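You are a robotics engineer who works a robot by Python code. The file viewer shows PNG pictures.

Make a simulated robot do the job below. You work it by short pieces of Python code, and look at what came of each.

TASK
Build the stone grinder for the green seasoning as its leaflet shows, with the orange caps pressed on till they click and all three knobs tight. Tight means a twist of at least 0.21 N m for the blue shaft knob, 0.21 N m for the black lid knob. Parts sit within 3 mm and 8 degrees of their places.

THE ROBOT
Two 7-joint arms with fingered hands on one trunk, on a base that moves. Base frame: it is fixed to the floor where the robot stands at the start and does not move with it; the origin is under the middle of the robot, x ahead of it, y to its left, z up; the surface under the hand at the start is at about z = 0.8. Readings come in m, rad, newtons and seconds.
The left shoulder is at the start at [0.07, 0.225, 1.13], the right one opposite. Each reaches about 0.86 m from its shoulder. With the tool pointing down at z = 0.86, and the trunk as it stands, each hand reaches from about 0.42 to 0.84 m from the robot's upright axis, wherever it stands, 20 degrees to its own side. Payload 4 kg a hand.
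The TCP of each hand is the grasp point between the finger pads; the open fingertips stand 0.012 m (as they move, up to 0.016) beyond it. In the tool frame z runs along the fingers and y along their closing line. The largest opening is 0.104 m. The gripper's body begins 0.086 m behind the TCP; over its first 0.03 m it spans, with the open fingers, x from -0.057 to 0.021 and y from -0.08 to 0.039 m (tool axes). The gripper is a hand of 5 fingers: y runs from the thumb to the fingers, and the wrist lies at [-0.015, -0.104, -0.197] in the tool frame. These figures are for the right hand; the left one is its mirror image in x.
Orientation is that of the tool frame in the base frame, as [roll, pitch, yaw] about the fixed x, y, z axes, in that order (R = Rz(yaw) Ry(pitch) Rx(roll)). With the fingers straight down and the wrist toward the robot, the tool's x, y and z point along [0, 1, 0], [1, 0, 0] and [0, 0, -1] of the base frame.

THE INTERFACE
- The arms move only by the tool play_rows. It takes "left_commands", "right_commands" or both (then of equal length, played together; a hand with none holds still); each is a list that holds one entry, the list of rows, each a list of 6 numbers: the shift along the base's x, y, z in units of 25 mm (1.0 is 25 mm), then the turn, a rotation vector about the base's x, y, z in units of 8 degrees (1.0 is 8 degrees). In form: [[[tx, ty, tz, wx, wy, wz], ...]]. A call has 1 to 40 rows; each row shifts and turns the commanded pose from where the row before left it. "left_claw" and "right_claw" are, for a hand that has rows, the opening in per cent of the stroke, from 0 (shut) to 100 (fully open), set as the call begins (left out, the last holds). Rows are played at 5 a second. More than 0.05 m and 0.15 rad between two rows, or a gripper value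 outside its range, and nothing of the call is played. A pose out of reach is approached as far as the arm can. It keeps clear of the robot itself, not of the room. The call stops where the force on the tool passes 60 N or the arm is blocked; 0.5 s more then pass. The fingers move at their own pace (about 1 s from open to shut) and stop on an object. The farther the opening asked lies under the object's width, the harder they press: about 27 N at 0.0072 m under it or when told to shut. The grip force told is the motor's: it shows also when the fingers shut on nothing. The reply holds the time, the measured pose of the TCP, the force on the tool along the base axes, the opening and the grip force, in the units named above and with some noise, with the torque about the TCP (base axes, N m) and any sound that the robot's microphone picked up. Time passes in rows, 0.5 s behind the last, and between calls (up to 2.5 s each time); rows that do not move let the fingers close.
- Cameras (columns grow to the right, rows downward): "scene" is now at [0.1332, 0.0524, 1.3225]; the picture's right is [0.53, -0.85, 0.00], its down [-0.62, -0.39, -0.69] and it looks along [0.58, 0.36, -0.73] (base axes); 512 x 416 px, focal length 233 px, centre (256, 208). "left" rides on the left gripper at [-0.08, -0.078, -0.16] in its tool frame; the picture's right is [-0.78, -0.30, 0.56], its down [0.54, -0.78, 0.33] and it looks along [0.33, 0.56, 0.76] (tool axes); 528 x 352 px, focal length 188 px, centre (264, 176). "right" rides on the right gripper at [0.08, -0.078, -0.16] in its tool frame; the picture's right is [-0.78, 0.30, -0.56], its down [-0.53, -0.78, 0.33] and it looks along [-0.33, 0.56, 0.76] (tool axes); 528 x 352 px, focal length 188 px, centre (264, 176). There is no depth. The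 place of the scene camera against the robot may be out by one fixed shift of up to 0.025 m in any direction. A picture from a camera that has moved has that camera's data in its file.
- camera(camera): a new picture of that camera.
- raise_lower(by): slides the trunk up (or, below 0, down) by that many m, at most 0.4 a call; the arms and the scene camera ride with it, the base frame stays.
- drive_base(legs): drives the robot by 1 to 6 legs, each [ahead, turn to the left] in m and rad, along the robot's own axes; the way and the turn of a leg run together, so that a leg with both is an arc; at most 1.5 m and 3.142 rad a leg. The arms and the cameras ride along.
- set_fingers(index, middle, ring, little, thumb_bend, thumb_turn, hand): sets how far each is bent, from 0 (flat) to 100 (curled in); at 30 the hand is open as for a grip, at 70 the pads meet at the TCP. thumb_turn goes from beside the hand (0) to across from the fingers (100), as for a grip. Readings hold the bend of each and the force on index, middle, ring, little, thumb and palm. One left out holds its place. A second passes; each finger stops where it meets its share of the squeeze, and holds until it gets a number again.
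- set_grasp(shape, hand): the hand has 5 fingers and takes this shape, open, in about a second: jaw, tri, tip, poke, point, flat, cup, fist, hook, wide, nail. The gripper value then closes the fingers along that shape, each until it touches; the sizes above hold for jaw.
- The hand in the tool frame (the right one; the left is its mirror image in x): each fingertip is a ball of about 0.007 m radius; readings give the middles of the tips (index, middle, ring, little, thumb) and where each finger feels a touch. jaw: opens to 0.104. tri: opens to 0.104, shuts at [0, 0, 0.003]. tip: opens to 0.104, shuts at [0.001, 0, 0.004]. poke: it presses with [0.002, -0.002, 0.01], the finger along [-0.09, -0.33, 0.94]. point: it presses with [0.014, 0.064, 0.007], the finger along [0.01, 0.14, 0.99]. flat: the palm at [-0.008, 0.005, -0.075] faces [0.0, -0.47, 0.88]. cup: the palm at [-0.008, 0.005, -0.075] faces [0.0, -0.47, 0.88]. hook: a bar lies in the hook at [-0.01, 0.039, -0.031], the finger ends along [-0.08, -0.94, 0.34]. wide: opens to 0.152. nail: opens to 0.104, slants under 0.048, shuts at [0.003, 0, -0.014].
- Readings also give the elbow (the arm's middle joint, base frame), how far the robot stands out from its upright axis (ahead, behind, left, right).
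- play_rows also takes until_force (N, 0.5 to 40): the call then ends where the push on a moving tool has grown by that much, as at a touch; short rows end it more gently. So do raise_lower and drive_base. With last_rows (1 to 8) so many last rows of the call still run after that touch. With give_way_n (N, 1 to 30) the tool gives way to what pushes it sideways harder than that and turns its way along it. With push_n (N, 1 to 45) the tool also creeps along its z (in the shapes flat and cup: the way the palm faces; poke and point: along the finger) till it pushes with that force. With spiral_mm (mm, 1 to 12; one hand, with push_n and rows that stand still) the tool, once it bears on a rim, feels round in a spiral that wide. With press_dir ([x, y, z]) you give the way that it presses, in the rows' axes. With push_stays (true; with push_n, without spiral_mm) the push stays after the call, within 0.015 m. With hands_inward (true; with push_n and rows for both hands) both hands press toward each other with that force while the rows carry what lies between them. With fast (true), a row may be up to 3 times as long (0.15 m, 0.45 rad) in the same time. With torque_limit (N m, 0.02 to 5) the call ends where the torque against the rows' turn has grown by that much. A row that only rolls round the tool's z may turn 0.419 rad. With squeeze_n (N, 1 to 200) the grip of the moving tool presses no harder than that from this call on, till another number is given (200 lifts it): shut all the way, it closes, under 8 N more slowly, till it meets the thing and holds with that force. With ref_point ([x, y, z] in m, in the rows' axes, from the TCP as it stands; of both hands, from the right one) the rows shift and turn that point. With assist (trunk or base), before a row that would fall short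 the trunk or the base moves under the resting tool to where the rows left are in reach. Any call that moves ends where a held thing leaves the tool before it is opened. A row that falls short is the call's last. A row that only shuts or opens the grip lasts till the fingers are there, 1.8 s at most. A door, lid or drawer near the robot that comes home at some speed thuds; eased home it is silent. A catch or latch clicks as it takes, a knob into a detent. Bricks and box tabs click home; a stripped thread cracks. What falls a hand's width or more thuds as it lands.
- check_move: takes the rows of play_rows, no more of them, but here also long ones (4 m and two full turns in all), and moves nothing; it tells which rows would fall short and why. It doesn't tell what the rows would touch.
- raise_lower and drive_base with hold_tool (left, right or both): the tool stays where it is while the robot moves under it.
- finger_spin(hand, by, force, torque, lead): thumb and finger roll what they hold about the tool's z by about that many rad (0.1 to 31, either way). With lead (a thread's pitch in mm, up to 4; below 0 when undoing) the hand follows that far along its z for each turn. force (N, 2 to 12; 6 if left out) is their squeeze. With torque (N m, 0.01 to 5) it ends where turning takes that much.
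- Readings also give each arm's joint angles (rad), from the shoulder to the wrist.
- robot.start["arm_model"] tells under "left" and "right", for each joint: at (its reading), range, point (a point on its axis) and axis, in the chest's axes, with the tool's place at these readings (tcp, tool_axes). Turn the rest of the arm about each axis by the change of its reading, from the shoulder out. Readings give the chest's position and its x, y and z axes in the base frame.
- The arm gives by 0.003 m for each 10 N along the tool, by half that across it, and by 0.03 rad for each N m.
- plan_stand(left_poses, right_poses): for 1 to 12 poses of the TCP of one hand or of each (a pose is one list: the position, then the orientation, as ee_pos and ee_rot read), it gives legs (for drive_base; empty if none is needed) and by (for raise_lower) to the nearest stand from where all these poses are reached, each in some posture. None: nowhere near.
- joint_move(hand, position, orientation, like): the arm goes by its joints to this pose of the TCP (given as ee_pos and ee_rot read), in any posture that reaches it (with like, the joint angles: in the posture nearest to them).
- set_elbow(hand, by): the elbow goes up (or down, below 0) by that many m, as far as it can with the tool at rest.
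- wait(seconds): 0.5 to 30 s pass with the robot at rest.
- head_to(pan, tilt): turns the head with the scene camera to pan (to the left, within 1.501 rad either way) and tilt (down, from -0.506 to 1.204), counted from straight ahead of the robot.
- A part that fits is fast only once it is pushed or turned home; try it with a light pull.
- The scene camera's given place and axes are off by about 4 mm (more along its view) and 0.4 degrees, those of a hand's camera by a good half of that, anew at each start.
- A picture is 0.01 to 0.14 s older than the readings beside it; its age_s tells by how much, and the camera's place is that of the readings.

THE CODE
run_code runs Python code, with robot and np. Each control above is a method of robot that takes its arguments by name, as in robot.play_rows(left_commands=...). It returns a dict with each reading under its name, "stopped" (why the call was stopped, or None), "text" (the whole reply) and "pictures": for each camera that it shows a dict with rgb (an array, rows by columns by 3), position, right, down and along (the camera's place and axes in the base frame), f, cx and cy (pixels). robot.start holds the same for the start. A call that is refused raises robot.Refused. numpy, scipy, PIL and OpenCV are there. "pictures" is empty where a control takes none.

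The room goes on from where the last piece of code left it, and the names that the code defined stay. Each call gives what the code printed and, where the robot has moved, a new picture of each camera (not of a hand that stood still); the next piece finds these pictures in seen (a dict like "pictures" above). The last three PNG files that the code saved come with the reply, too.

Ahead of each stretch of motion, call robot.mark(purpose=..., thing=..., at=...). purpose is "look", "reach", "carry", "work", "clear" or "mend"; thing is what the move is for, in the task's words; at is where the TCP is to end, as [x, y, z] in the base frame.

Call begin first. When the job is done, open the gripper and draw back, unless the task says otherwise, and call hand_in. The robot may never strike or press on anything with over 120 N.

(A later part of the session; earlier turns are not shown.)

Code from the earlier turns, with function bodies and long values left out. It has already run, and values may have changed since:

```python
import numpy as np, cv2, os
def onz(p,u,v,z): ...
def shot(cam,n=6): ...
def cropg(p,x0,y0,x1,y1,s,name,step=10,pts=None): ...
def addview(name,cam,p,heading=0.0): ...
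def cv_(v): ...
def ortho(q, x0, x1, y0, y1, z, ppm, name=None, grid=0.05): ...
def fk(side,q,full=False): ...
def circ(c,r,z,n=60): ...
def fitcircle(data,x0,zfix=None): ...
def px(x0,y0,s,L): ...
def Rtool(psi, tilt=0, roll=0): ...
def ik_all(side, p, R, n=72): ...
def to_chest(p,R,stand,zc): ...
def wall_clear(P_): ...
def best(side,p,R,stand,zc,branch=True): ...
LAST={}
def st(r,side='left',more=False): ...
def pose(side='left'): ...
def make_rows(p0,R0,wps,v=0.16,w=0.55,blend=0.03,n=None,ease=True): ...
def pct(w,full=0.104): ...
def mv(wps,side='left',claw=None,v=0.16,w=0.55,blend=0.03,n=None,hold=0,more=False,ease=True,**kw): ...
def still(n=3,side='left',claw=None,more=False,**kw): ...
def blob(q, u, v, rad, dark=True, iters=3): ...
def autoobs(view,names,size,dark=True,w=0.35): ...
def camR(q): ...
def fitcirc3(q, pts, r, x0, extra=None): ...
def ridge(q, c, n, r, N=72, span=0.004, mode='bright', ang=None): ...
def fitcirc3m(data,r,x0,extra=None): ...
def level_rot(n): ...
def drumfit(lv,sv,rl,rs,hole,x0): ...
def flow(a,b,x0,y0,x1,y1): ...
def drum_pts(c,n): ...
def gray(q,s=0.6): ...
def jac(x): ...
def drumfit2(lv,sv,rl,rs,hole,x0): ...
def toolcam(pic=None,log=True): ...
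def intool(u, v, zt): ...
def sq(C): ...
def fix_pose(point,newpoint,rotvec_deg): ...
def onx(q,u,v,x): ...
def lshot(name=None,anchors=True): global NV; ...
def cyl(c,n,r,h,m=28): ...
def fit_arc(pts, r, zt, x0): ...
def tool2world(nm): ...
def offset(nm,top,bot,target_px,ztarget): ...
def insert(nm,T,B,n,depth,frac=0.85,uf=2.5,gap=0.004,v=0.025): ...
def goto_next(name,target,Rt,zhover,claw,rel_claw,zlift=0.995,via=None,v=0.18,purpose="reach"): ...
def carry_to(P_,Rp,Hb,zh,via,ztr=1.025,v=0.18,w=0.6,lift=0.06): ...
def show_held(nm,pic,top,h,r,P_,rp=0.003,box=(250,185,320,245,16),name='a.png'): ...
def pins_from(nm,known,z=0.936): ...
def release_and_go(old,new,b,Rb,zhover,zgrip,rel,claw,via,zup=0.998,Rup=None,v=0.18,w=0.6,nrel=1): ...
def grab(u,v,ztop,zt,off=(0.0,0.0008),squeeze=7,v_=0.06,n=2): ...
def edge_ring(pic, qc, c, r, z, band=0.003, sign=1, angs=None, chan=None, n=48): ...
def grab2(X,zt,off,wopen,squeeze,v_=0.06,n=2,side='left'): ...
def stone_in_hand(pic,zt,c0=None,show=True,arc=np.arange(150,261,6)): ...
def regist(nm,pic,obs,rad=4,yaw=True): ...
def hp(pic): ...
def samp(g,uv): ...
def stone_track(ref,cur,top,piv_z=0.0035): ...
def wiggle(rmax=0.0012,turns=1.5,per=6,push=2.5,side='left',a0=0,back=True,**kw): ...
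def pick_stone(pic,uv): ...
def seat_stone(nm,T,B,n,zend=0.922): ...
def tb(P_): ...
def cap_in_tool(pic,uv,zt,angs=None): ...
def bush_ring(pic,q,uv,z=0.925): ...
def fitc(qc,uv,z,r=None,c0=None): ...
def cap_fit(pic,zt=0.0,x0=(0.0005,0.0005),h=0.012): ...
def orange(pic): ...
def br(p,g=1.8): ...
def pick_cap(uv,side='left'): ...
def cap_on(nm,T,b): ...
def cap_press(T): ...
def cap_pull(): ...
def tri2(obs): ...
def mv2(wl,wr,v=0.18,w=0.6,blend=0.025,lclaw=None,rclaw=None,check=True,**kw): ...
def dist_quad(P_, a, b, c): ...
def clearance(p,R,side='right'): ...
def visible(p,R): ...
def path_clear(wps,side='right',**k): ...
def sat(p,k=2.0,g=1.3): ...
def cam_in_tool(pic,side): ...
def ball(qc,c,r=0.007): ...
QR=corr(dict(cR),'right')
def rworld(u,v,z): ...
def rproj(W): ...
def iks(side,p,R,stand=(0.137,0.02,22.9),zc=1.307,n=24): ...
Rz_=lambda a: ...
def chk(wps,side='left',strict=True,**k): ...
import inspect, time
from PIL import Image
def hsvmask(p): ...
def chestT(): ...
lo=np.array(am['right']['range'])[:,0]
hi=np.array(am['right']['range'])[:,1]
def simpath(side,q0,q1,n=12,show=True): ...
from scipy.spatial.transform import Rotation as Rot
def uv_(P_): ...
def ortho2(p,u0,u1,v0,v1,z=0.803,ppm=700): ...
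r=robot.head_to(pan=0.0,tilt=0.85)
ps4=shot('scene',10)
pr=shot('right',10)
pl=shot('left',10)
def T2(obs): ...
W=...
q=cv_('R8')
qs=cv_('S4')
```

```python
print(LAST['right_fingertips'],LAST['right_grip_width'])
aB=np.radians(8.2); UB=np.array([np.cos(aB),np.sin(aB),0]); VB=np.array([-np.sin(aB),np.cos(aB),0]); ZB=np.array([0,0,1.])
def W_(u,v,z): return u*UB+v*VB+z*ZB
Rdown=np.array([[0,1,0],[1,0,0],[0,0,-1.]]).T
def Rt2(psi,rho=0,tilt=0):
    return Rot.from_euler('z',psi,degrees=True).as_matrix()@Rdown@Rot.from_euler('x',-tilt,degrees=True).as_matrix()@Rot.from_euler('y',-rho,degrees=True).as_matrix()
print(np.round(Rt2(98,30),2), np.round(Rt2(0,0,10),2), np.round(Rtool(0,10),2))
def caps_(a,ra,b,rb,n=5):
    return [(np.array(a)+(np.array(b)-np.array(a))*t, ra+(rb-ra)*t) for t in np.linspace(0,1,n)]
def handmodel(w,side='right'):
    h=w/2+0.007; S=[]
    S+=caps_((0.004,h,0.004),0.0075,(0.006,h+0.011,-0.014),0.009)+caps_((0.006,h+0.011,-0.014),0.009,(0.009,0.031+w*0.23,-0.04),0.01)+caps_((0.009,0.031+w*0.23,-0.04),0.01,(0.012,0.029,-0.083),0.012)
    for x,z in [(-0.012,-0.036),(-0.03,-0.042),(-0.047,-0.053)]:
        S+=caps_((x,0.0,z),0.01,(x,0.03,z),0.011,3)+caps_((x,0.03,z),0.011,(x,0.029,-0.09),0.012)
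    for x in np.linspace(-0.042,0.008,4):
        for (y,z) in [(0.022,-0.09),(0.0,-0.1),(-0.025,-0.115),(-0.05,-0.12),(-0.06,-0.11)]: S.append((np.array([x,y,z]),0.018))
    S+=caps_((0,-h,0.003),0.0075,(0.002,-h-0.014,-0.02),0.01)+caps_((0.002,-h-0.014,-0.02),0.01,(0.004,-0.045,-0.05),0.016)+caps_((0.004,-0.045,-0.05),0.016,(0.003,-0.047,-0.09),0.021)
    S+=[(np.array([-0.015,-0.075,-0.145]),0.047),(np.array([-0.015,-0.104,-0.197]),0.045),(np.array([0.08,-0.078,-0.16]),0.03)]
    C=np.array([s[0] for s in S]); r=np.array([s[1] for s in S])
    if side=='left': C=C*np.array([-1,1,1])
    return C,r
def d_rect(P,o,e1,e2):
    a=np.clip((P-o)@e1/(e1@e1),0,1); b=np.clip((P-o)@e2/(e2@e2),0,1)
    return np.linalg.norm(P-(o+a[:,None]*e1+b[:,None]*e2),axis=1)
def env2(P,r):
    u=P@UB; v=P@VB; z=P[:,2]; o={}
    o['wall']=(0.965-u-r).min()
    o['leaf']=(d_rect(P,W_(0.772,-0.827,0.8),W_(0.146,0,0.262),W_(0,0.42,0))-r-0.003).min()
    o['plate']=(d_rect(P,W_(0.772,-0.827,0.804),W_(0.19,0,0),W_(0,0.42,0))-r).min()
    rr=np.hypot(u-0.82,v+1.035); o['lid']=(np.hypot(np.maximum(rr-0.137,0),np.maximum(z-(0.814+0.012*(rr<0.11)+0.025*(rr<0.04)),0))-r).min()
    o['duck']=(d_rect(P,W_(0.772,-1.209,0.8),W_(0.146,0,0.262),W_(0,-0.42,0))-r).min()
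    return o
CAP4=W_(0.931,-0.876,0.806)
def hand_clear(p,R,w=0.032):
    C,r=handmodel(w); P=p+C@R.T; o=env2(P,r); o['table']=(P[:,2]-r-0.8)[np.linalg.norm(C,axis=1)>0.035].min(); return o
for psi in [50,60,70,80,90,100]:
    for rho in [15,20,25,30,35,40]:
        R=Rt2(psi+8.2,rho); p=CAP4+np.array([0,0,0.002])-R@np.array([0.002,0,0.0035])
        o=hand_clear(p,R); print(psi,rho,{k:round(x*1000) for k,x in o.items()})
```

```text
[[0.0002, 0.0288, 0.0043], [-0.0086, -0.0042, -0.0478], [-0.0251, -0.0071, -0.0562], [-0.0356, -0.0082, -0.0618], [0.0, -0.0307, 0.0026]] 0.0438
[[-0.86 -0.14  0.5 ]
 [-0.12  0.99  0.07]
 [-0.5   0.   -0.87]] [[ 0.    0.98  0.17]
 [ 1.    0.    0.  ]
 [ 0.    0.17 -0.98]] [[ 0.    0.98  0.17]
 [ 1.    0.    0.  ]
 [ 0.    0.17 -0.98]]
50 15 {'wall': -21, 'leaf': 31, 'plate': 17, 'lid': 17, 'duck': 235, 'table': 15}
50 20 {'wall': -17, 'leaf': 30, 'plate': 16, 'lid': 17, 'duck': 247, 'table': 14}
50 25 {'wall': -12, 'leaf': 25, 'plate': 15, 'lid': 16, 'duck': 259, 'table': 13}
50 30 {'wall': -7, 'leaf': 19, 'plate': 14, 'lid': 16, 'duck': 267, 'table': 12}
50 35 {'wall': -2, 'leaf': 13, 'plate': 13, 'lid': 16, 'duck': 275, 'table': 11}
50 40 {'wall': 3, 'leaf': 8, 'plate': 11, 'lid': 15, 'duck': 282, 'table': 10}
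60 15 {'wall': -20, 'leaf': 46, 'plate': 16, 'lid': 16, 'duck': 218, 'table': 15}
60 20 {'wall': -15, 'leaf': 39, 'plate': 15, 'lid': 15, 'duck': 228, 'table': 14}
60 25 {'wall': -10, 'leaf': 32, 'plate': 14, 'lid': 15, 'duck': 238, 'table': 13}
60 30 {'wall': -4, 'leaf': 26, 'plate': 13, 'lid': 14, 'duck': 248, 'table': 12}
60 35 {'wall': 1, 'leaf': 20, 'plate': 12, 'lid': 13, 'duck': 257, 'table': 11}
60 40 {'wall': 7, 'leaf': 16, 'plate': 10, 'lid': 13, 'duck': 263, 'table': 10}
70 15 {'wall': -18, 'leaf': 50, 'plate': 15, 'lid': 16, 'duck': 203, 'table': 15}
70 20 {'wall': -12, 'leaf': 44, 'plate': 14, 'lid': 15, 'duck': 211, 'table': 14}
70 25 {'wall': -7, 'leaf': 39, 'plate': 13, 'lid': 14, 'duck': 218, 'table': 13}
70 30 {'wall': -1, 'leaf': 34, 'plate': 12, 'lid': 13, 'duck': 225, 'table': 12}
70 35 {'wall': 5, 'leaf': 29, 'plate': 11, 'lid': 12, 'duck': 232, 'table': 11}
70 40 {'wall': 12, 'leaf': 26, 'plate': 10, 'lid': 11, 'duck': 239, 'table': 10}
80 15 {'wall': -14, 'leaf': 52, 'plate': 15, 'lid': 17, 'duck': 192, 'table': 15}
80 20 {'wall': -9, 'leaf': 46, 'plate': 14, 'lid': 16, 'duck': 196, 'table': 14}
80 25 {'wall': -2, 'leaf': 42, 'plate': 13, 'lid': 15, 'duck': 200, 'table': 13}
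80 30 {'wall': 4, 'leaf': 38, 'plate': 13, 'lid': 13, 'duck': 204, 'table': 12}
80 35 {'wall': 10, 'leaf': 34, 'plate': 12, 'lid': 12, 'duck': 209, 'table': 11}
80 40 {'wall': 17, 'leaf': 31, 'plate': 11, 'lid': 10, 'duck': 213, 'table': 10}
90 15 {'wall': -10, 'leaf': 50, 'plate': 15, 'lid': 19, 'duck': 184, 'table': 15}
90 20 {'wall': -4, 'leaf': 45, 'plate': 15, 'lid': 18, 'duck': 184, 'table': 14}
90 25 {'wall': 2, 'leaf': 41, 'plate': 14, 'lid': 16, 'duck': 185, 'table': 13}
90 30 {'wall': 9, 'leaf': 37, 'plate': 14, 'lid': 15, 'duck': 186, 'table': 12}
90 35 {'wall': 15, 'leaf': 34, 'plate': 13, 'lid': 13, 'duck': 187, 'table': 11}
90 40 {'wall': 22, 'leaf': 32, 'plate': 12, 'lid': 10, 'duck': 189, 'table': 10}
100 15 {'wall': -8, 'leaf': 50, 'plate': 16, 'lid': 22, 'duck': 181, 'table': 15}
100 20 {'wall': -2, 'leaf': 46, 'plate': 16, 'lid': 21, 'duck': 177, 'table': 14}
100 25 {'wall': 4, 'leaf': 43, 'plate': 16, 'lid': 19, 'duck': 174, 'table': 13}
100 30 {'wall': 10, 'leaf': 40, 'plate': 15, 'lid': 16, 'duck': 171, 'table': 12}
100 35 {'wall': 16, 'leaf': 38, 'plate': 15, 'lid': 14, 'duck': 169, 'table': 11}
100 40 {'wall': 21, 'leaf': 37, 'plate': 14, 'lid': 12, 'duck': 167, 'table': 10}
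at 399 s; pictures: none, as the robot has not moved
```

```python
def tochest(p,R,st_,zc):
    x,y,h=st_; Ah=Rot.from_euler('z',h,degrees=True).as_matrix(); c=np.array([x,y,zc])
    return Ah.T@(p-c),Ah.T@R,c,Ah
def sols_(side,p,R,st_,zc,n=48):
    pc,Rc,c,Ah=tochest(p,R,st_,zc)
    out=[]
    for q,e,m in ik_all(side,pc,Rc,n=n):
        out.append((min((q-lo).min(),(hi-q).min()),q,c+Ah@e))
    return out
Rg=Rt2(90+8.2,34); pg=CAP4+np.array([0,0,0.002])-Rg@np.array([0.002,0,0.0035])
res=[]
t0=time.time()
for v in [-0.7,-0.8,-0.9,-1.0,-1.1]:
    for h in [30,45,60,75]:
        for zc in [1.0,1.1,1.2]:
            b=W_(0.12,v,0); S=sols_('right',pg,Rg,(b[0],b[1],h+8.2),zc,n=24)
            for br_ in [1,-1]:
                SS=[s for s in S if np.sign(s[1][5])==br_ and s[2][2]>0.96]
                if SS:
                    s=max(SS,key=lambda s:s[0]); res.append((round(s[0],2),v,h,zc,np.round(s[1],2).tolist(),np.round(s[2],2).tolist()))
print(time.time()-t0)
res.sort(key=lambda x:-x[0])
for x in res[:45]: print(x)
```

```text
1.0841622352600098
(np.float64(1.21), -1.0, 45, 1.1, [0.89, 1.08, -0.92, 1.3, 1.3, -0.68, -0.88], [0.79, -1.11, 1.0])
(np.float64(1.21), -1.0, 60, 1.2, [0.05, 1.28, -0.37, 1.3, 1.48, -0.35, -0.99], [0.8, -1.09, 1.1])
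(np.float64(1.17), -0.9, 45, 1.2, [0.88, 1.23, -1.33, 1.21, -1.15, 0.3, 1.71], [0.77, -1.05, 1.12])
(np.float64(1.17), -0.9, 45, 1.2, [0.54, 1.16, -0.79, 1.21, 1.68, -0.45, -1.32], [0.76, -1.06, 1.08])
(np.float64(1.17), -1.1, 60, 1.1, [0.68, 1.26, -0.75, 1.35, 1.21, -0.63, -0.66], [0.83, -1.13, 1.02])
(np.float64(1.16), -0.8, 30, 1.1, [0.97, 1.08, -1.0, 1.19, -1.42, 0.73, 1.74], [0.72, -1.04, 1.01])
(np.float64(1.15), -0.8, 45, 1.2, [0.68, 1.39, -1.22, 1.19, -0.55, 0.36, 1.11], [0.74, -1.0, 1.14])
(np.float64(1.15), -0.8, 45, 1.2, [0.03, 1.02, 0.07, 1.19, 1.58, -0.76, -1.62], [0.7, -1.0, 1.03])
(np.float64(1.14), -0.8, 30, 1.1, [0.97, 1.08, -1.0, 1.19, 1.72, -0.73, -1.41], [0.72, -1.04, 1.01])
(np.float64(1.13), -0.9, 45, 1.1, [0.57, 1.29, -0.66, 1.38, 1.55, -0.63, -1.11], [0.76, -1.08, 1.02])
(np.float64(1.13), -1.1, 60, 1.2, [0.93, 1.2, -1.37, 1.17, 1.32, -0.28, -0.61], [0.83, -1.1, 1.12])
(np.float64(1.12), -0.9, 30, 1.1, [1.25, 0.92, -1.4, 1.16, 1.67, -0.59, -1.17], [0.76, -1.08, 1.04])
(np.float64(1.11), -0.7, 30, 1.0, [1.27, 1.3, -1.22, 1.19, -1.15, 0.9, 1.58], [0.69, -0.99, 0.98])
(np.float64(1.11), -0.9, 30, 1.0, [1.47, 0.97, -1.46, 1.23, 1.67, -0.75, -1.07], [0.76, -1.09, 0.98])
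(np.float64(1.11), -1.1, 45, 1.0, [1.48, 0.93, -1.46, 1.18, 1.39, -0.74, -0.69], [0.83, -1.13, 0.98])
(np.float64(1.08), -0.7, 30, 1.1, [0.95, 1.23, -1.05, 1.11, -1.09, 0.76, 1.41], [0.69, -0.98, 1.03])
(np.float64(1.08), -1.0, 45, 1.2, [1.01, 1.02, -1.38, 1.12, 1.56, -0.34, -0.99], [0.8, -1.09, 1.1])
(np.float64(1.07), -0.7, 30, 1.1, [0.69, 1.14, -0.58, 1.11, 1.79, -0.89, -1.66], [0.68, -0.98, 1.0])
(np.float64(1.07), -1.1, 45, 1.1, [1.26, 0.88, -1.41, 1.1, 1.33, -0.57, -0.71], [0.82, -1.12, 1.03])
(np.float64(1.06), -0.8, 45, 1.1, [-0.09, 1.25, 0.14, 1.36, -1.48, 0.78, 1.73], [0.71, -1.03, 1.0])
(np.float64(1.06), -0.8, 45, 1.1, [-0.09, 1.25, 0.14, 1.36, 1.67, -0.78, -1.41], [0.71, -1.03, 1.0])
(np.float64(1.05), -1.0, 30, 1.0, [1.44, 0.72, -1.38, 1.08, 1.5, -0.78, -0.92], [0.78, -1.1, 0.97])
(np.float64(1.04), -1.1, 75, 1.2, [-0.11, 0.76, 0.63, 1.29, 0.94, -0.86, -1.2], [0.74, -1.07, 0.97])
(np.float64(1.03), -0.9, 30, 1.1, [1.04, 0.87, -1.02, 1.16, -1.68, 0.73, 1.97], [0.75, -1.07, 1.0])
(np.float64(1.01), -0.7, 45, 1.2, [0.37, 1.47, -1.04, 1.05, -0.13, 0.55, 0.7], [0.72, -0.93, 1.16])
(np.float64(1.01), -0.7, 45, 1.2, [-0.12, 1.0, 0.37, 1.05, 1.69, -0.93, -1.9], [0.67, -0.92, 1.03])
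(np.float64(1.01), -1.0, 45, 1.0, [1.52, 1.2, -1.55, 1.37, 1.52, -0.69, -0.8], [0.81, -1.12, 0.99])
(np.float64(1.0), -0.9, 45, 1.1, [0.37, 1.14, -0.26, 1.38, -1.77, 0.8, 2.01], [0.75, -1.08, 0.97])
(np.float64(0.99), -0.9, 60, 1.2, [-0.16, 0.75, 0.66, 1.32, 1.17, -0.96, -1.51], [0.69, -1.0, 0.97])
(np.float64(0.99), -1.0, 60, 1.1, [-0.16, 1.22, 0.22, 1.47, 1.28, -0.74, -0.93], [0.79, -1.11, 0.99])
(np.float64(0.97), -1.0, 30, 1.1, [1.27, 0.67, -1.36, 1.0, 1.48, -0.62, -1.01], [0.78, -1.1, 1.02])
(np.float64(0.96), -0.8, 30, 1.2, [1.06, 0.99, -1.44, 0.99, -0.92, 0.47, 1.35], [0.73, -1.01, 1.11])
(np.float64(0.96), -0.8, 30, 1.2, [0.85, 0.95, -1.03, 0.99, 1.89, -0.59, -1.67], [0.71, -1.01, 1.07])
(np.float64(0.94), -0.8, 30, 1.0, [1.57, 1.17, -1.62, 1.26, -1.2, 0.73, 1.82], [0.73, -1.05, 1.0])
(np.float64(0.94), -1.0, 45, 1.2, [0.62, 0.88, -0.61, 1.12, -1.93, 0.62, 2.04], [0.77, -1.09, 1.03])
(np.float64(0.93), -0.9, 30, 1.0, [1.47, 0.97, -1.46, 1.23, -1.47, 0.75, 2.08], [0.76, -1.09, 0.98])
(np.float64(0.92), -0.8, 30, 1.0, [1.57, 1.17, -1.62, 1.26, 1.94, -0.73, -1.33], [0.73, -1.05, 1.0])
(np.float64(0.92), -0.9, 30, 1.2, [1.08, 0.81, -1.39, 0.95, -1.28, 0.45, 1.7], [0.75, -1.05, 1.09])
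(np.float64(0.92), -0.9, 30, 1.2, [1.08, 0.81, -1.39, 0.95, 1.86, -0.45, -1.44], [0.75, -1.05, 1.09])
(np.float64(0.92), -1.0, 60, 1.2, [-0.03, 0.98, 0.13, 1.3, -1.94, 0.67, 2.0], [0.76, -1.08, 1.02])
(np.float64(0.9), -0.7, 45, 1.1, [0.83, 1.67, -1.33, 1.24, -0.42, 0.59, 1.03], [0.7, -0.96, 1.11])
(np.float64(0.9), -0.8, 60, 1.2, [-0.25, 0.72, 0.94, 1.24, -1.88, 1.11, 1.37], [0.66, -0.92, 0.97])
(np.float64(0.9), -0.8, 60, 1.2, [-0.25, 0.72, 0.94, 1.24, 1.26, -1.11, -1.77], [0.66, -0.92, 0.97])
(np.float64(0.9), -1.0, 30, 1.1, [1.12, 0.63, -1.04, 1.0, -1.86, 0.74, 2.1], [0.77, -1.09, 0.99])
(np.float64(0.89), -0.9, 60, 1.2, [-0.16, 0.75, 0.66, 1.32, -1.97, 0.96, 1.63], [0.69, -1.0, 0.97])
at 399 s; pictures: none, as the robot has not moved
```

```python
x0,y0,h0=LAST['robot x, y, heading']; b0=np.array([x0,y0,0]); u0,v0=b0@UB,b0@VB
hrel0=np.degrees(h0)-8.2; hrel1=47
dth=np.radians(hrel1-hrel0); mid=np.radians((hrel0+hrel1)/2)
chord=(0.12-u0)/np.cos(mid); L=chord*(dth/2)/np.sin(dth/2)
b1=b0+chord*(np.cos(mid)*UB+np.sin(mid)*VB); st1=(b1[0],b1[1],hrel1+8.2)
print(u0,v0,hrel0,'L',L,dth,'end',uv_(b1))
ZC=1.17
ph=pg-0.055*UB-0.015*VB+np.array([0,0,0.065])
for nm,p in [('grasp',pg),('hover',ph)]:
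    S=[s for s in sols_('right',p,Rg,st1,ZC,n=72) if s[1][5]<0]
    print(nm)
    for s in S: 
        if s[2][2]>0.95: print('  ',round(s[0],2),np.round(s[1],2),uv_(s[2]),round(s[2][2],2))
```

```text
-0.19397980302387943 -0.9556027291813356 -6.996788630225271 L 0.3468268827317205 0.9424217471008699 end [ 0.12  -0.841]
grasp
   0.06 [-1.1   1.93  0.15  1.29 -2.35 -0.32 -2.91] [ 0.636 -1.071] 1.21
   0.02 [-1.13  1.88  0.25  1.29 -2.55 -0.29 -2.77] [ 0.631 -1.082] 1.2
   0.18 [ 1.44  1.43 -2.04  1.29  2.69 -0.27 -1.97] [ 0.612 -1.119] 1.15
   0.4 [ 1.07  1.44 -1.61  1.29  2.46 -0.3  -1.81] [ 0.607 -1.126] 1.14
   0.58 [ 0.69  1.43 -1.16  1.29  2.28 -0.34 -1.69] [ 0.601 -1.131] 1.13
   0.74 [ 0.41  1.4  -0.81  1.29  2.12 -0.38 -1.6 ] [ 0.596 -1.135] 1.11
   0.87 [ 0.23  1.37 -0.57  1.29  2.   -0.43 -1.53] [ 0.59  -1.138] 1.1
   0.97 [ 0.13  1.32 -0.4   1.29  1.89 -0.48 -1.49] [ 0.585 -1.139] 1.08
   1.07 [ 0.07  1.27 -0.27  1.29  1.79 -0.53 -1.46] [ 0.58  -1.139] 1.07
   1.15 [ 0.03  1.22 -0.16  1.29  1.71 -0.59 -1.44] [ 0.574 -1.137] 1.05
   1.17 [ 0.02  1.17 -0.08  1.29  1.63 -0.64 -1.43] [ 0.569 -1.135] 1.04
   1.16 [ 0.01  1.12 -0.    1.29  1.56 -0.69 -1.43] [ 0.564 -1.131] 1.03
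   1.17 [ 0.01  1.07  0.07  1.29  1.5  -0.75 -1.43] [ 0.56  -1.125] 1.01
   1.18 [ 0.02  1.02  0.13  1.29  1.43 -0.8  -1.44] [ 0.555 -1.119] 1.0
   1.15 [ 0.04  0.97  0.19  1.29  1.37 -0.85 -1.45] [ 0.551 -1.111] 0.99
   1.1 [ 0.06  0.92  0.24  1.29  1.32 -0.91 -1.47] [ 0.547 -1.102] 0.97
   1.05 [ 0.08  0.87  0.3   1.29  1.26 -0.96 -1.49] [ 0.544 -1.092] 0.96
   1.0 [ 0.1   0.82  0.35  1.29  1.2  -1.01 -1.51] [ 0.541 -1.081] 0.95
   0.42 [ 0.83  0.22  1.32  1.29  0.09 -1.58 -2.25] [ 0.561 -0.833] 0.96
   0.42 [ 0.88  0.21  1.38  1.29  0.02 -1.59 -2.31] [ 0.565 -0.823] 0.97
   0.42 [ 0.93  0.2   1.44  1.29 -0.05 -1.59 -2.36] [ 0.57  -0.814] 0.98
   0.43 [ 0.98  0.2   1.51  1.29 -0.12 -1.58 -2.41] [ 0.576 -0.806] 0.99
   0.43 [ 1.03  0.2   1.57  1.29 -0.19 -1.57 -2.47] [ 0.581 -0.8  ] 1.01
   0.45 [ 1.08  0.2   1.63  1.29 -0.25 -1.56 -2.52] [ 0.586 -0.795] 1.02
   0.43 [ 1.14  0.2   1.69  1.29 -0.32 -1.55 -2.57] [ 0.592 -0.791] 1.03
   0.38 [ 1.19  0.21  1.75  1.29 -0.39 -1.53 -2.62] [ 0.597 -0.788] 1.05
   0.33 [ 1.24  0.22  1.81  1.29 -0.46 -1.5  -2.67] [ 0.603 -0.787] 1.06
   0.28 [ 1.29  0.23  1.87  1.29 -0.52 -1.48 -2.72] [ 0.608 -0.787] 1.08
   0.24 [ 1.34  0.25  1.93  1.29 -0.58 -1.45 -2.77] [ 0.613 -0.788] 1.09
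   0.19 [ 1.39  0.27  1.98  1.29 -0.65 -1.42 -2.81] [ 0.618 -0.791] 1.11
   0.15 [ 1.44  0.29  2.04  1.29 -0.71 -1.39 -2.85] [ 0.623 -0.795] 1.12
   0.11 [ 1.48  0.31  2.1   1.29 -0.77 -1.35 -2.89] [ 0.628 -0.8  ] 1.13
   0.07 [ 1.53  0.34  2.16  1.29 -0.83 -1.31 -2.93] [ 0.632 -0.807] 1.15
   0.03 [ 1.57  0.37  2.21  1.29 -0.89 -1.27 -2.97] [ 0.636 -0.815] 1.16
hover
   0.0 [ 2.11  0.53  2.39  1.65 -1.27 -1.02  3.  ] [ 0.631 -0.887] 1.3
   0.03 [ 2.16  0.58  2.42  1.65 -1.31 -0.96  2.98] [ 0.631 -0.905] 1.31
   0.0 [-0.98  2.56 -0.72  1.65 -1.31 -0.96  2.98] [ 0.631 -0.905] 1.31
   0.05 [ 2.21  0.63  2.46  1.65 -1.36 -0.89  2.96] [ 0.63  -0.924] 1.31
   0.05 [-0.93  2.51 -0.68  1.65 -1.36 -0.89  2.96] [ 0.63  -0.924] 1.31
   0.06 [ 2.26  0.68  2.49  1.65 -1.41 -0.83  2.94] [ 0.629 -0.943] 1.32
   0.06 [-0.88  2.47 -0.65  1.65 -1.41 -0.83  2.94] [ 0.629 -0.943] 1.32
   0.05 [ 2.31  0.73  2.52  1.65 -1.46 -0.76  2.93] [ 0.627 -0.962] 1.32
   0.07 [-0.83  2.42 -0.62  1.65 -1.46 -0.76  2.93] [ 0.627 -0.962] 1.32
   0.02 [ 2.36  0.78  2.55  1.65 -1.51 -0.7   2.92] [ 0.625 -0.981] 1.32
   0.08 [-0.79  2.36 -0.59  1.65 -1.51 -0.7   2.92] [ 0.625 -0.981] 1.32
   0.09 [-0.74  2.31 -0.57  1.65 -1.56 -0.63  2.92] [ 0.623 -1.   ] 1.32
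   0.08 [-0.69  2.26 -0.55  1.65 -1.62 -0.57  2.92] [ 0.62  -1.019] 1.32
   0.07 [-0.63  2.21 -0.52  1.65 -1.69 -0.5   2.93] [ 0.616 -1.037] 1.31
   0.05 [-0.58  2.15 -0.51  1.65 -1.76 -0.44  2.95] [ 0.613 -1.055] 1.31
   0.01 [-0.52  2.1  -0.49  1.65 -1.86 -0.37  2.99] [ 0.609 -1.073] 1.3
   0.08 [-0.32  1.93 -0.5   1.65 -2.38 -0.2  -2.92] [ 0.595 -1.12 ] 1.27
   0.12 [-0.23  1.88 -0.52  1.65 -2.74 -0.16 -2.62] [ 0.59  -1.133] 1.25
   0.23 [ 0.05  1.78 -0.67  1.65  2.63 -0.17 -1.81] [ 0.579 -1.156] 1.23
   0.56 [ 0.28  1.73 -0.84  1.65  2.31 -0.21 -1.54] [ 0.574 -1.166] 1.21
   0.77 [ 0.65  1.69 -1.14  1.65  2.09 -0.27 -1.38] [ 0.569 -1.174] 1.19
   0.87 [ 1.18  1.68 -1.6   1.65  1.94 -0.33 -1.28] [ 0.563 -1.181] 1.18
   0.52 [ 1.69  1.7  -2.05  1.65  1.83 -0.39 -1.23] [ 0.558 -1.185] 1.16
   0.05 [-1.1   1.41  0.81  1.65  1.74 -0.45 -1.19] [ 0.552 -1.189] 1.14
   0.23 [ 2.04  1.73 -2.33  1.65  1.74 -0.45 -1.19] [ 0.552 -1.189] 1.14
   0.27 [-0.88  1.36  0.65  1.65  1.67 -0.52 -1.17] [ 0.547 -1.19 ] 1.12
   0.08 [ 2.26  1.78 -2.49  1.65  1.67 -0.52 -1.17] [ 0.547 -1.19 ] 1.12
   0.42 [-0.73  1.31  0.57  1.65  1.6  -0.58 -1.16] [ 0.542 -1.19 ] 1.1
   0.54 [-0.62  1.26  0.52  1.65  1.55 -0.65 -1.16] [ 0.537 -1.189] 1.08
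   0.63 [-0.53  1.2   0.5   1.65  1.49 -0.72 -1.17] [ 0.533 -1.185] 1.07
   0.7 [-0.45  1.15  0.49  1.65  1.44 -0.78 -1.18] [ 0.528 -1.18 ] 1.05
   0.77 [-0.38  1.09  0.49  1.65  1.39 -0.85 -1.19] [ 0.524 -1.174] 1.03
   0.83 [-0.32  1.04  0.5   1.65  1.35 -0.91 -1.21] [ 0.521 -1.166] 1.01
   0.87 [-0.27  0.98  0.51  1.65  1.3  -0.97 -1.23] [ 0.517 -1.156] 1.0
   0.87 [-0.21  0.93  0.53  1.65  1.26 -1.04 -1.25] [ 0.514 -1.145] 0.98
   0.87 [-0.16  0.88  0.55  1.65  1.21 -1.1  -1.28] [ 0.512 -1.133] 0.97
   0.85 [-0.11  0.82  0.57  1.65  1.17 -1.16 -1.3 ] [ 0.51  -1.119] 0.95
   0.15 [ 0.84  0.14  1.3   1.65  0.07 -1.86 -2.21] [ 0.547 -0.809] 0.96
   0.15 [ 0.9   0.12  1.36  1.65 -0.01 -1.86 -2.28] [ 0.552 -0.797] 0.97
   0.15 [ 0.96  0.11  1.41  1.65 -0.09 -1.86 -2.34] [ 0.557 -0.786] 0.99
   0.16 [ 1.02  0.1   1.46  1.65 -0.16 -1.85 -2.41] [ 0.563 -0.776] 1.0
   0.17 [ 1.09  0.1   1.52  1.65 -0.24 -1.84 -2.48] [ 0.568 -0.768] 1.02
   0.19 [ 1.15  0.1   1.57  1.65 -0.31 -1.82 -2.54] [ 0.573 -0.762] 1.04
   0.21 [ 1.21  0.1   1.63  1.65 -0.39 -1.8  -2.61] [ 0.579 -0.757] 1.05
   0.24 [ 1.27  0.11  1.68  1.65 -0.46 -1.77 -2.67] [ 0.584 -0.753] 1.07
   0.27 [ 1.33  0.11  1.74  1.65 -0.52 -1.74 -2.73] [ 0.589 -0.752] 1.09
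   0.22 [ 1.4   0.13  1.79  1.65 -0.59 -1.7  -2.78] [ 0.595 -0.752] 1.11
   0.16 [ 1.46  0.14  1.85  1.65 -0.65 -1.67 -2.84] [ 0.599 -0.754] 1.13
   0.11 [ 1.52  0.16  1.9   1.65 -0.71 -1.62 -2.89] [ 0.604 -0.757] 1.15
   0.06 [ 1.58  0.18  1.95  1.65 -0.77 -1.58 -2.94] [ 0.608 -0.762] 1.16
   0.02 [ 1.63  0.21  2.    1.65 -0.83 -1.53 -2.98] [ 0.612 -0.768] 1.18
at 399 s; pictures: none, as the robot has not moved
```

```python
ZC=1.205
def pick_sol(side,p,R,st_,zc,qref,n=144):
    S=sols_(side,p,R,st_,zc,n=n); s=min(S,key=lambda s:np.linalg.norm(s[1]-qref)); return s
sg=pick_sol('right',pg,Rg,st1,ZC,np.array([0.05,1.0,0,1.2,1.5,-0.7,-1.45])); sh=pick_sol('right',ph,Rg,st1,ZC,np.array([-0.2,0.98,0.4,1.55,1.35,-0.85,-1.25]))
for s in (sg,sh): print(round(s[0],2),np.round(s[1],2),uv_(s[2]),round(s[2][2],3))
qR=np.array(LAST['right_joint angles']); qH=sh[1]
o=simpath('right',qR,qH,n=14,show=False)
a_,b_=o[0][0],o[-1][0]
for p,R,e,w in o:
    d=np.linalg.norm(np.cross(p-a_,(b_-a_)/np.linalg.norm(b_-a_)))
    print(uv_(p),round(p[2],3),'dev',round(d,3),'z-axis',np.round(R[:,2],2),'elbow',uv_(e),round(e[2],2))
pc,Rc,_,_=tochest(ph,Rg,st1,ZC); print('chest rel',pc)
# arc with the hand riding, then trunk down
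for t in np.linspace(0,1,7):
    th=dth*t; ch=L*t*(np.sinc(th/2/np.pi)); m=h0+th/2
    b=b0+ch*np.array([np.cos(m),np.sin(m),0]); Ah=Rot.from_euler('z',h0+th).as_matrix()
    p=b+np.array([0,0,1.43])+Ah@pc; print('arc',uv_(p),round(p[2],3),{k:round(x*1000) for k,x in hand_clear(p,Ah@Rc).items()})
for dz in [0.2,0.15,0.1,0.05,0]:
    print(dz,{k:round(x*1000) for k,x in hand_clear(ph+np.array([0,0,dz]),Rg).items()})
```

```text
1.18 [ 0.05  1.02  0.02  1.21  1.52 -0.71 -1.52] [ 0.557 -1.115] 1.033
0.86 [-0.29  0.99  0.43  1.6   1.33 -0.86 -1.27] [ 0.514 -1.159] 1.032
[ 0.177 -1.365] 1.35 dev 0.0 z-axis [-0.  0. -1.] elbow [-0.16  -1.517] 1.41
[ 0.187 -1.303] 1.355 dev 0.043 z-axis [-0.06  0.36 -0.93] elbow [-0.157 -1.516] 1.39
[ 0.195 -1.255] 1.385 dev 0.062 z-axis [-0.12  0.68 -0.72] elbow [-0.155 -1.515] 1.38
[ 0.205 -1.23 ] 1.434 dev 0.058 z-axis [-0.15  0.91 -0.38] elbow [-0.154 -1.513] 1.37
[ 0.221 -1.236] 1.489 dev 0.061 z-axis [-0.12  0.99  0.02] elbow [-0.155 -1.51 ] 1.36
[ 0.244 -1.275] 1.537 dev 0.105 z-axis [-0.01  0.91  0.41] elbow [-0.157 -1.507] 1.34
[ 0.271 -1.34 ] 1.564 dev 0.168 z-axis [0.16 0.67 0.72] elbow [-0.161 -1.503] 1.33
[ 0.297 -1.423] 1.559 dev 0.226 z-axis [0.36 0.33 0.87] elbow [-0.166 -1.498] 1.32
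[ 0.315 -1.507] 1.52 dev 0.261 z-axis [ 0.55 -0.05  0.83] elbow [-0.172 -1.493] 1.31
[ 0.321 -1.58 ] 1.45 dev 0.263 z-axis [ 0.68 -0.4   0.62] elbow [-0.18  -1.488] 1.29
[ 0.312 -1.629] 1.359 dev 0.231 z-axis [ 0.73 -0.63  0.26] elbow [-0.189 -1.482] 1.28
[ 0.287 -1.647] 1.261 dev 0.169 z-axis [ 0.68 -0.71 -0.15] elbow [-0.198 -1.476] 1.27
[ 0.251 -1.635] 1.171 dev 0.087 z-axis [ 0.56 -0.63 -0.54] elbow [-0.209 -1.469] 1.27
[ 0.207 -1.597] 1.103 dev 0.0 z-axis [ 0.39 -0.4  -0.83] elbow [-0.221 -1.461] 1.26
chest rel [ 0.479  -0.5866 -0.328 ]
arc [ 0.21  -1.596] 1.102 {'wall': 714, 'leaf': 952, 'plate': 954, 'lid': 711, 'duck': 612, 'table': 301}
arc [ 0.363 -1.528] 1.102 {'wall': 563, 'leaf': 817, 'plate': 823, 'lid': 573, 'duck': 481, 'table': 301}
arc [ 0.503 -1.436] 1.102 {'wall': 426, 'leaf': 674, 'plate': 691, 'lid': 443, 'duck': 361, 'table': 301}
arc [ 0.628 -1.323] 1.102 {'wall': 305, 'leaf': 524, 'plate': 562, 'lid': 331, 'duck': 255, 'table': 301}
arc [ 0.733 -1.193] 1.102 {'wall': 203, 'leaf': 367, 'plate': 443, 'lid': 276, 'duck': 170, 'table': 301}
arc [ 0.816 -1.048] 1.102 {'wall': 124, 'leaf': 208, 'plate': 346, 'lid': 238, 'duck': 169, 'table': 301}
arc [ 0.876 -0.891] 1.102 {'wall': 69, 'leaf': 58, 'plate': 288, 'lid': 278, 'duck': 269, 'table': 301}
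0.2 {'wall': 69, 'leaf': 49, 'plate': 263, 'lid': 253, 'duck': 256, 'table': 276}
0.15 {'wall': 69, 'leaf': 33, 'plate': 214, 'lid': 203, 'duck': 236, 'table': 226}
0.1 {'wall': 69, 'leaf': 20, 'plate': 165, 'lid': 153, 'duck': 223, 'table': 176}
0.05 {'wall': 69, 'leaf': 14, 'plate': 117, 'lid': 103, 'duck': 211, 'table': 126}
0 {'wall': 69, 'leaf': 15, 'plate': 71, 'lid': 53, 'duck': 198, 'table': 76}
at 399 s; pictures: none, as the robot has not moved
```

```python
ph=pg-0.058*UB-0.04*VB+np.array([0,0,0.06])
sh=pick_sol('right',ph,Rg,st1,ZC,np.array([-0.2,0.98,0.4,1.55,1.35-np.pi,0.85,-1.25+np.pi]))
sg=pick_sol('right',pg,Rg,st1,ZC,np.array([0.05,1.0,0,1.2,1.5-np.pi,0.7,-1.45+np.pi]))
for s in (sg,sh): print(round(s[0],2),np.round(s[1],2),uv_(s[2]),round(s[2][2],3))
qH=sh[1]
o=simpath('right',qR,qH,n=10,show=False)
a_,b_=o[0][0],o[-1][0]
for p,R,e,w in o:
    d=np.linalg.norm(np.cross(p-a_,(b_-a_)/np.linalg.norm(b_-a_)))
    cam=p+R@np.array([0.08,-0.078,-0.16]); t=np.clip((cam-e)@(w-e)/((w-e)@(w-e)),0,1)
    print(uv_(p),round(p[2],3),'dev',round(d,3),'z-axis',np.round(R[:,2],2),'cam-forearm',round(np.linalg.norm(cam-e-t*(w-e)),3))
for dz in [0.225,0.15,0.1,0.05,0]:
    print(dz,{k:round(x*1000) for k,x in hand_clear(ph+np.array([0,0,dz]),Rg).items()})
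for t in np.linspace(0,1,5):
    print(t,{k:round(x*1000) for k,x in hand_clear(ph+(pg-ph)*t,Rg).items()})
# where would the cap be in the right camera at the hover?
def rproj_at(p,R,W):
    d=R.T@(W-p)-QR['position']; z=d@QR['along']; return QR['cx']+QR['f']*(d@QR['right'])/z,QR['cy']+QR['f']*(d@QR['down'])/z
print(rproj_at(ph,Rg,CAP4),rproj_at(pg,Rg,CAP4))
# stand for the grinder with this branch
pF=np.array([0.508,0.398,0.945])
for (u,v,h) in [(0.0,-0.06,45),(0.05,-0.02,50),(0.08,0.0,55),(0.05,0.03,45)]:
    b=W_(u,v,0)
    for zc in [1.3,1.4]:
        for rho in [34,0]:
            S=[s for s in sols_('right',pF,Rt2(98,rho),(b[0],b[1],h+8.2),zc) if s[1][5]>0 and s[1][6]>0 and s[2][2]>1.05]
            if S:
                s=max(S,key=lambda s:s[0]); print((u,v,h),zc,rho,round(s[0],2),np.round(s[1],2),np.round(s[2],2))
```

```text
1.18 [ 0.05  1.02  0.02  1.21 -1.62  0.71  1.62] [ 0.557 -1.115] 1.033
0.81 [-0.34  0.94  0.53  1.59 -1.78  0.91  1.78] [ 0.5   -1.163] 1.023
[ 0.177 -1.365] 1.35 dev 0.0 z-axis [-0.  0. -1.] cam-forearm 0.105
[ 0.21  -1.355] 1.348 dev 0.034 z-axis [ 0.07  0.39 -0.92] cam-forearm 0.105
[ 0.243 -1.361] 1.348 dev 0.066 z-axis [ 0.24  0.66 -0.71] cam-forearm 0.105
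[ 0.273 -1.385] 1.344 dev 0.096 z-axis [ 0.5   0.75 -0.44] cam-forearm 0.105
[ 0.293 -1.424] 1.33 dev 0.118 z-axis [ 0.76  0.62 -0.21] cam-forearm 0.105
[ 0.3   -1.472] 1.301 dev 0.127 z-axis [ 0.94  0.32 -0.11] cam-forearm 0.105
[ 0.29 -1.52] 1.258 dev 0.118 z-axis [ 0.98 -0.03 -0.17] cam-forearm 0.105
[ 0.265 -1.561] 1.206 dev 0.092 z-axis [ 0.87 -0.33 -0.36] cam-forearm 0.1
[ 0.228 -1.591] 1.15 dev 0.05 z-axis [ 0.65 -0.46 -0.61] cam-forearm 0.094
[ 0.185 -1.61 ] 1.097 dev 0.0 z-axis [ 0.39 -0.4  -0.83] cam-forearm 0.095
0.225 {'wall': 72, 'leaf': 75, 'plate': 287, 'lid': 265, 'duck': 248, 'table': 296}
0.15 {'wall': 72, 'leaf': 53, 'plate': 215, 'lid': 190, 'duck': 214, 'table': 221}
0.1 {'wall': 72, 'leaf': 44, 'plate': 168, 'lid': 140, 'duck': 201, 'table': 171}
0.05 {'wall': 72, 'leaf': 39, 'plate': 123, 'lid': 90, 'duck': 190, 'table': 121}
0 {'wall': 72, 'leaf': 39, 'plate': 83, 'lid': 40, 'duck': 177, 'table': 71}
0.0 {'wall': 72, 'leaf': 39, 'plate': 83, 'lid': 40, 'duck': 177, 'table': 71}
0.25 {'wall': 57, 'leaf': 33, 'plate': 66, 'lid': 33, 'duck': 176, 'table': 56}
0.5 {'wall': 43, 'leaf': 27, 'plate': 48, 'lid': 19, 'duck': 177, 'table': 41}
0.75 {'wall': 28, 'leaf': 26, 'plate': 31, 'lid': 14, 'duck': 181, 'table': 26}
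1.0 {'wall': 14, 'leaf': 35, 'plate': 13, 'lid': 13, 'duck': 187, 'table': 11}
(np.float64(244.31076995789698), np.float64(204.31393962525178)) (np.float64(257.07584768286824), np.float64(212.4592749455747))
(0.0, -0.06, 45) 1.3 0 0.4 [ 0.75  0.18 -0.34  1.17 -2.44  1.29  2.61] [0.41 0.02 1.07]
(0.0, -0.06, 45) 1.4 0 0.51 [ 0.73  0.19 -0.48  0.92 -2.32  1.    2.49] [0.41 0.01 1.17]
(0.05, -0.02, 50) 1.3 0 0.1 [ 0.57  0.48 -0.48  1.59 -2.31  1.26  2.91] [0.5  0.   1.06]
(0.05, -0.02, 50) 1.4 0 0.37 [ 0.41  0.28 -0.29  1.39 -2.47  1.14  2.63] [0.43 0.01 1.12]
(0.08, 0.0, 55) 1.4 0 0.32 [ 0.21  0.28 -0.11  1.61 -2.54  1.22  2.64] [0.43 0.01 1.09]
(0.05, 0.03, 45) 1.3 0 0.14 [ 0.53  0.48 -0.48  1.66 -2.29  1.29  2.86] [0.48 0.   1.05]
(0.05, 0.03, 45) 1.4 0 0.41 [ 0.37  0.27 -0.29  1.46 -2.45  1.18  2.57] [0.41 0.01 1.11]
at 399 s; pictures: none, as the robot has not moved
```

```python
res=[]
for (u,v) in [(0.0,-0.06),(0.05,-0.02),(0.1,0.02),(0.05,0.1),(0.1,0.15),(0.0,0.1)]:
  for h in [20,35,50,65]:
    b=W_(u,v,0)
    for zc in [1.2,1.3,1.4]:
        for psi in [65,80,98]:
            S=sols_('right',pF,Rt2(psi,34),(b[0],b[1],h+8.2),zc,n=36)
            for nm,f in [('pos',lambda q:q[5]>0 and q[6]>0 and q[4]<0),('neg',lambda q:q[5]<0 and q[4]>0)]:
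                SS=[s for s in S if f(s[1]) and s[2][2]>1.03]
                if SS:
                    s=max(SS,key=lambda s:s[0]); res.append((round(float(s[0]),2),nm,(u,v,h),zc,psi,np.round(s[1],2).tolist(),np.round(s[2],2).tolist()))
res.sort(key=lambda x:-x[0])
for nm in ['pos','neg']:
    for x in [x for x in res if x[1]==nm][:16]: print(x)
```

```text
(0.18, 'pos', (0.0, -0.06, 20), 1.2, 98, [1.08, -0.17, -1.05, 1.08, -2.69, 1.04, 2.81], [0.4, -0.02, 1.06])
(0.11, 'pos', (0.0, 0.1, 20), 1.3, 98, [0.73, 0.26, -1.0, 1.59, -2.75, 1.01, 2.77], [0.38, -0.02, 1.07])
(0.1, 'pos', (0.0, -0.06, 20), 1.3, 98, [1.02, -0.18, -1.23, 0.91, -2.7, 0.79, 2.9], [0.38, -0.03, 1.14])
(0.08, 'pos', (0.0, -0.06, 20), 1.4, 98, [0.96, -0.32, -1.36, 0.48, -2.66, 0.46, 2.9], [0.34, 0.0, 1.23])
(0.07, 'pos', (0.0, 0.1, 20), 1.2, 98, [1.01, 0.34, -1.12, 1.72, -2.56, 1.15, 2.94], [0.44, -0.02, 1.04])
(0.05, 'pos', (0.0, 0.1, 35), 1.3, 98, [0.5, 0.51, -0.73, 1.83, -2.82, 1.09, 2.82], [0.41, -0.02, 1.05])
(0.05, 'pos', (0.0, 0.1, 65), 1.3, 98, [-0.32, 0.63, 0.2, 2.19, -2.81, 1.09, 2.76], [0.39, -0.02, 1.04])
(0.04, 'pos', (0.05, -0.02, 20), 1.2, 98, [1.01, -0.04, -1.11, 1.43, -2.74, 1.2, 2.96], [0.45, -0.02, 1.03])
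(0.04, 'pos', (0.1, 0.15, 65), 1.4, 98, [-0.41, -0.36, 0.52, 2.2, -2.82, 0.91, 1.75], [0.18, 0.09, 1.11])
(0.03, 'pos', (0.0, 0.1, 20), 1.4, 98, [0.71, 0.26, -1.18, 1.35, -2.83, 0.72, 2.9], [0.38, -0.02, 1.16])
(0.03, 'pos', (0.0, 0.1, 65), 1.4, 98, [-0.15, -0.07, 0.53, 1.95, -2.83, 0.98, 1.91], [0.2, 0.07, 1.07])
(0.02, 'pos', (0.0, 0.1, 50), 1.3, 98, [0.2, 0.79, -0.46, 2.04, -2.83, 1.07, 2.98], [0.44, -0.03, 1.07])
(0.02, 'pos', (0.0, 0.1, 65), 1.4, 65, [1.5, -0.38, 2.53, 1.9, -2.79, 0.72, 0.16], [0.2, 0.43, 1.36])
(0.0, 'pos', (0.0, -0.06, 35), 1.3, 98, [0.84, 0.16, -0.98, 1.29, -2.86, 0.99, 2.94], [0.42, -0.03, 1.09])
(0.0, 'pos', (0.05, 0.1, 20), 1.3, 98, [0.66, 0.26, -1.03, 1.73, -2.86, 1.09, 2.86], [0.42, -0.02, 1.05])
(0.96, 'neg', (0.0, -0.06, 50), 1.4, 98, [0.99, 0.56, -1.55, 1.35, 0.22, -0.77, 0.52], [0.5, 0.01, 1.24])
(0.94, 'neg', (0.0, 0.1, 35), 1.4, 80, [0.91, 0.55, -1.55, 1.58, 0.08, -1.03, 0.67], [0.46, 0.03, 1.22])
(0.93, 'neg', (0.0, -0.06, 50), 1.3, 98, [1.16, 0.66, -1.54, 1.58, 0.41, -0.93, 0.43], [0.53, -0.0, 1.19])
(0.92, 'neg', (0.0, -0.06, 65), 1.4, 98, [0.94, 0.92, -1.59, 1.59, 0.12, -0.82, 0.78], [0.54, 0.04, 1.27])
(0.92, 'neg', (0.05, -0.02, 50), 1.4, 98, [0.92, 0.64, -1.56, 1.6, 0.1, -0.92, 0.62], [0.55, 0.02, 1.23])
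(0.91, 'neg', (0.0, 0.1, 35), 1.4, 98, [0.92, 0.65, -1.56, 1.6, 0.15, -0.72, 0.41], [0.48, -0.0, 1.23])
(0.89, 'neg', (0.0, -0.06, 65), 1.4, 80, [0.96, 0.81, -1.58, 1.53, 0.18, -1.11, 0.95], [0.52, 0.07, 1.26])
(0.84, 'neg', (0.0, -0.06, 50), 1.3, 80, [1.28, 0.53, -1.72, 1.51, 0.43, -1.17, 0.78], [0.51, 0.04, 1.21])
(0.84, 'neg', (0.0, -0.06, 50), 1.4, 80, [0.99, 0.44, -1.53, 1.27, 0.19, -1.04, 0.74], [0.48, 0.04, 1.23])
(0.83, 'neg', (0.05, 0.1, 35), 1.4, 80, [0.86, 0.52, -1.56, 1.69, 0.02, -1.16, 0.71], [0.5, 0.04, 1.21])
(0.82, 'neg', (0.05, -0.02, 50), 1.4, 80, [1.05, 0.51, -1.74, 1.53, 0.18, -1.19, 0.95], [0.54, 0.07, 1.25])
(0.8, 'neg', (0.0, -0.06, 50), 1.2, 98, [1.52, 0.7, -1.76, 1.71, 0.67, -0.98, 0.47], [0.54, 0.0, 1.18])
(0.8, 'neg', (0.05, -0.02, 35), 1.2, 98, [1.41, 0.4, -1.63, 1.71, 0.61, -1.09, 0.4], [0.56, 0.0, 1.15])
(0.8, 'neg', (0.0, 0.1, 20), 1.2, 98, [1.42, 0.42, -1.63, 1.72, 0.72, -0.9, 0.17], [0.48, -0.02, 1.15])
(0.79, 'neg', (0.05, 0.1, 35), 1.4, 98, [1.02, 0.62, -1.78, 1.73, 0.05, -0.85, 0.66], [0.53, 0.02, 1.25])
(0.78, 'neg', (0.1, 0.02, 35), 1.4, 98, [0.86, 0.38, -1.55, 1.59, 0.06, -0.98, 0.47], [0.55, 0.01, 1.2])
at 399 s; pictures: none, as the robot has not moved
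```

```python
sh=pick_sol('right',ph,Rg,st1,ZC,np.array([-0.25,0.98,0.4,1.55,1.35,-0.85,-1.3])); qH=sh[1]; print(np.round(qH,2))
pc,Rc,_,_=tochest(ph,Rg,st1,ZC)
c,A=chestT(); pw=c+A@pc; Rw=A@Rc
robot.mark(purpose="reach", thing="fourth orange cap", at=[float(x) for x in pg])
try:
    r=robot.joint_move(hand='right',position=[float(x) for x in pw],orientation=[float(x) for x in Rot.from_matrix(Rw).as_euler('xyz')],like=[float(x) for x in qH])
    st(r,'right'); print(r['right_joint angles'], r['right_elbow'], r['chest position'])
    ok=np.abs(np.array(r['right_joint angles'])-qH).max()<0.4
except robot.Refused as e:
    print('refused',e); ok=False
if ok:
    r=robot.drive_base(legs=[[float(L),float(dth)]]); st(r,'right'); print(r['robot x, y, heading'],uv_(r['robot x, y, heading']))
    p_,R_=pose('right'); print(uv_(p_),uv_(ph),{k:round(x*1000) for k,x in hand_clear(np.array([p_[0],p_[1],ph[2]+0.03]),R_).items()})
```

```text
[-0.37  0.96  0.52  1.59  1.38 -0.87 -1.35]
t 404.3 stop None pos [0.4132, -1.5664, 1.0977] rot [3.141, 0.591, 2.34] F [-0.5, -0.7, -0.5] T [-0.02, 0.02, 0.02] w 0.0438 gf 0.0 ff [0.0, 0.1, 0.0, 0.1, 0.0, 0.0]
[-0.36, 0.958, 0.524, 1.59, 1.377, -0.888, -1.349] [-0.0237, -1.4724, 1.2513] [-0.0555, -0.9739, 1.4302]
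t 407.7 stop None pos [1.0003, -0.7871, 1.0976] rot [-3.139, 0.589, -3.003] F [0.1, 0.6, 0.0] T [0.0, 0.02, -0.01] w 0.0438 gf 0.1 ff [0.1, 0.0, 0.0, 0.0, 0.1, 0.0]
[0.2428, -0.8111, 0.959] [ 0.125 -0.837]
[ 0.878 -0.922] [ 0.873 -0.916] {'wall': 66, 'leaf': 43, 'plate': 109, 'lid': 66, 'duck': 178, 'table': 101}
at 408 s; pictures: scene, right, left
```

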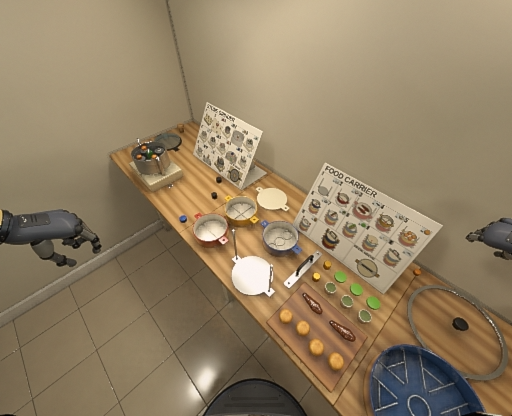

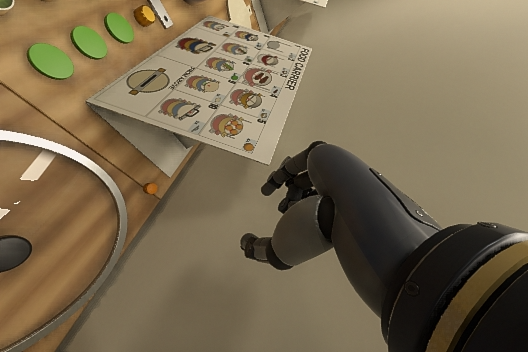

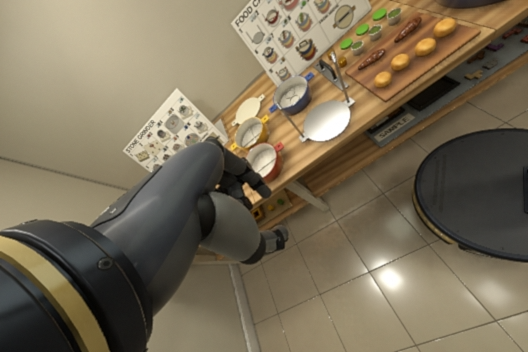

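```python
pr=shot('right',8); addview('R9','right',pr); ps5=shot('scene',6); addview('S5','scene',ps5)
cropg(pr,110,140,200,230,12,'/tmp/z1.png',step=5)
print('cap',uv_(rworld(151,188,0.812)))
for nm,(u,v),z in [('leafBR',(87,102),0.8),('plate',(172,177),0.803),('leafTR',(270,164),1.062),('edge',(161,199),0.8),('rim',(128,222),0.81),('rim',(118,190),0.81),('rim',(95,165),0.81)]:
    print(nm,uv_(rworld(u,v,z)))
```

```text
cap [ 0.926 -0.872]
leafBR [ 0.766 -0.824]
plate [ 0.954 -0.821]
leafTR [ 0.914 -0.822]
edge [ 0.965 -0.873]
rim [ 0.932 -0.943]
rim [ 0.883 -0.908]
rim [ 0.832 -0.896]
at 408 s; pictures: z1.png
```

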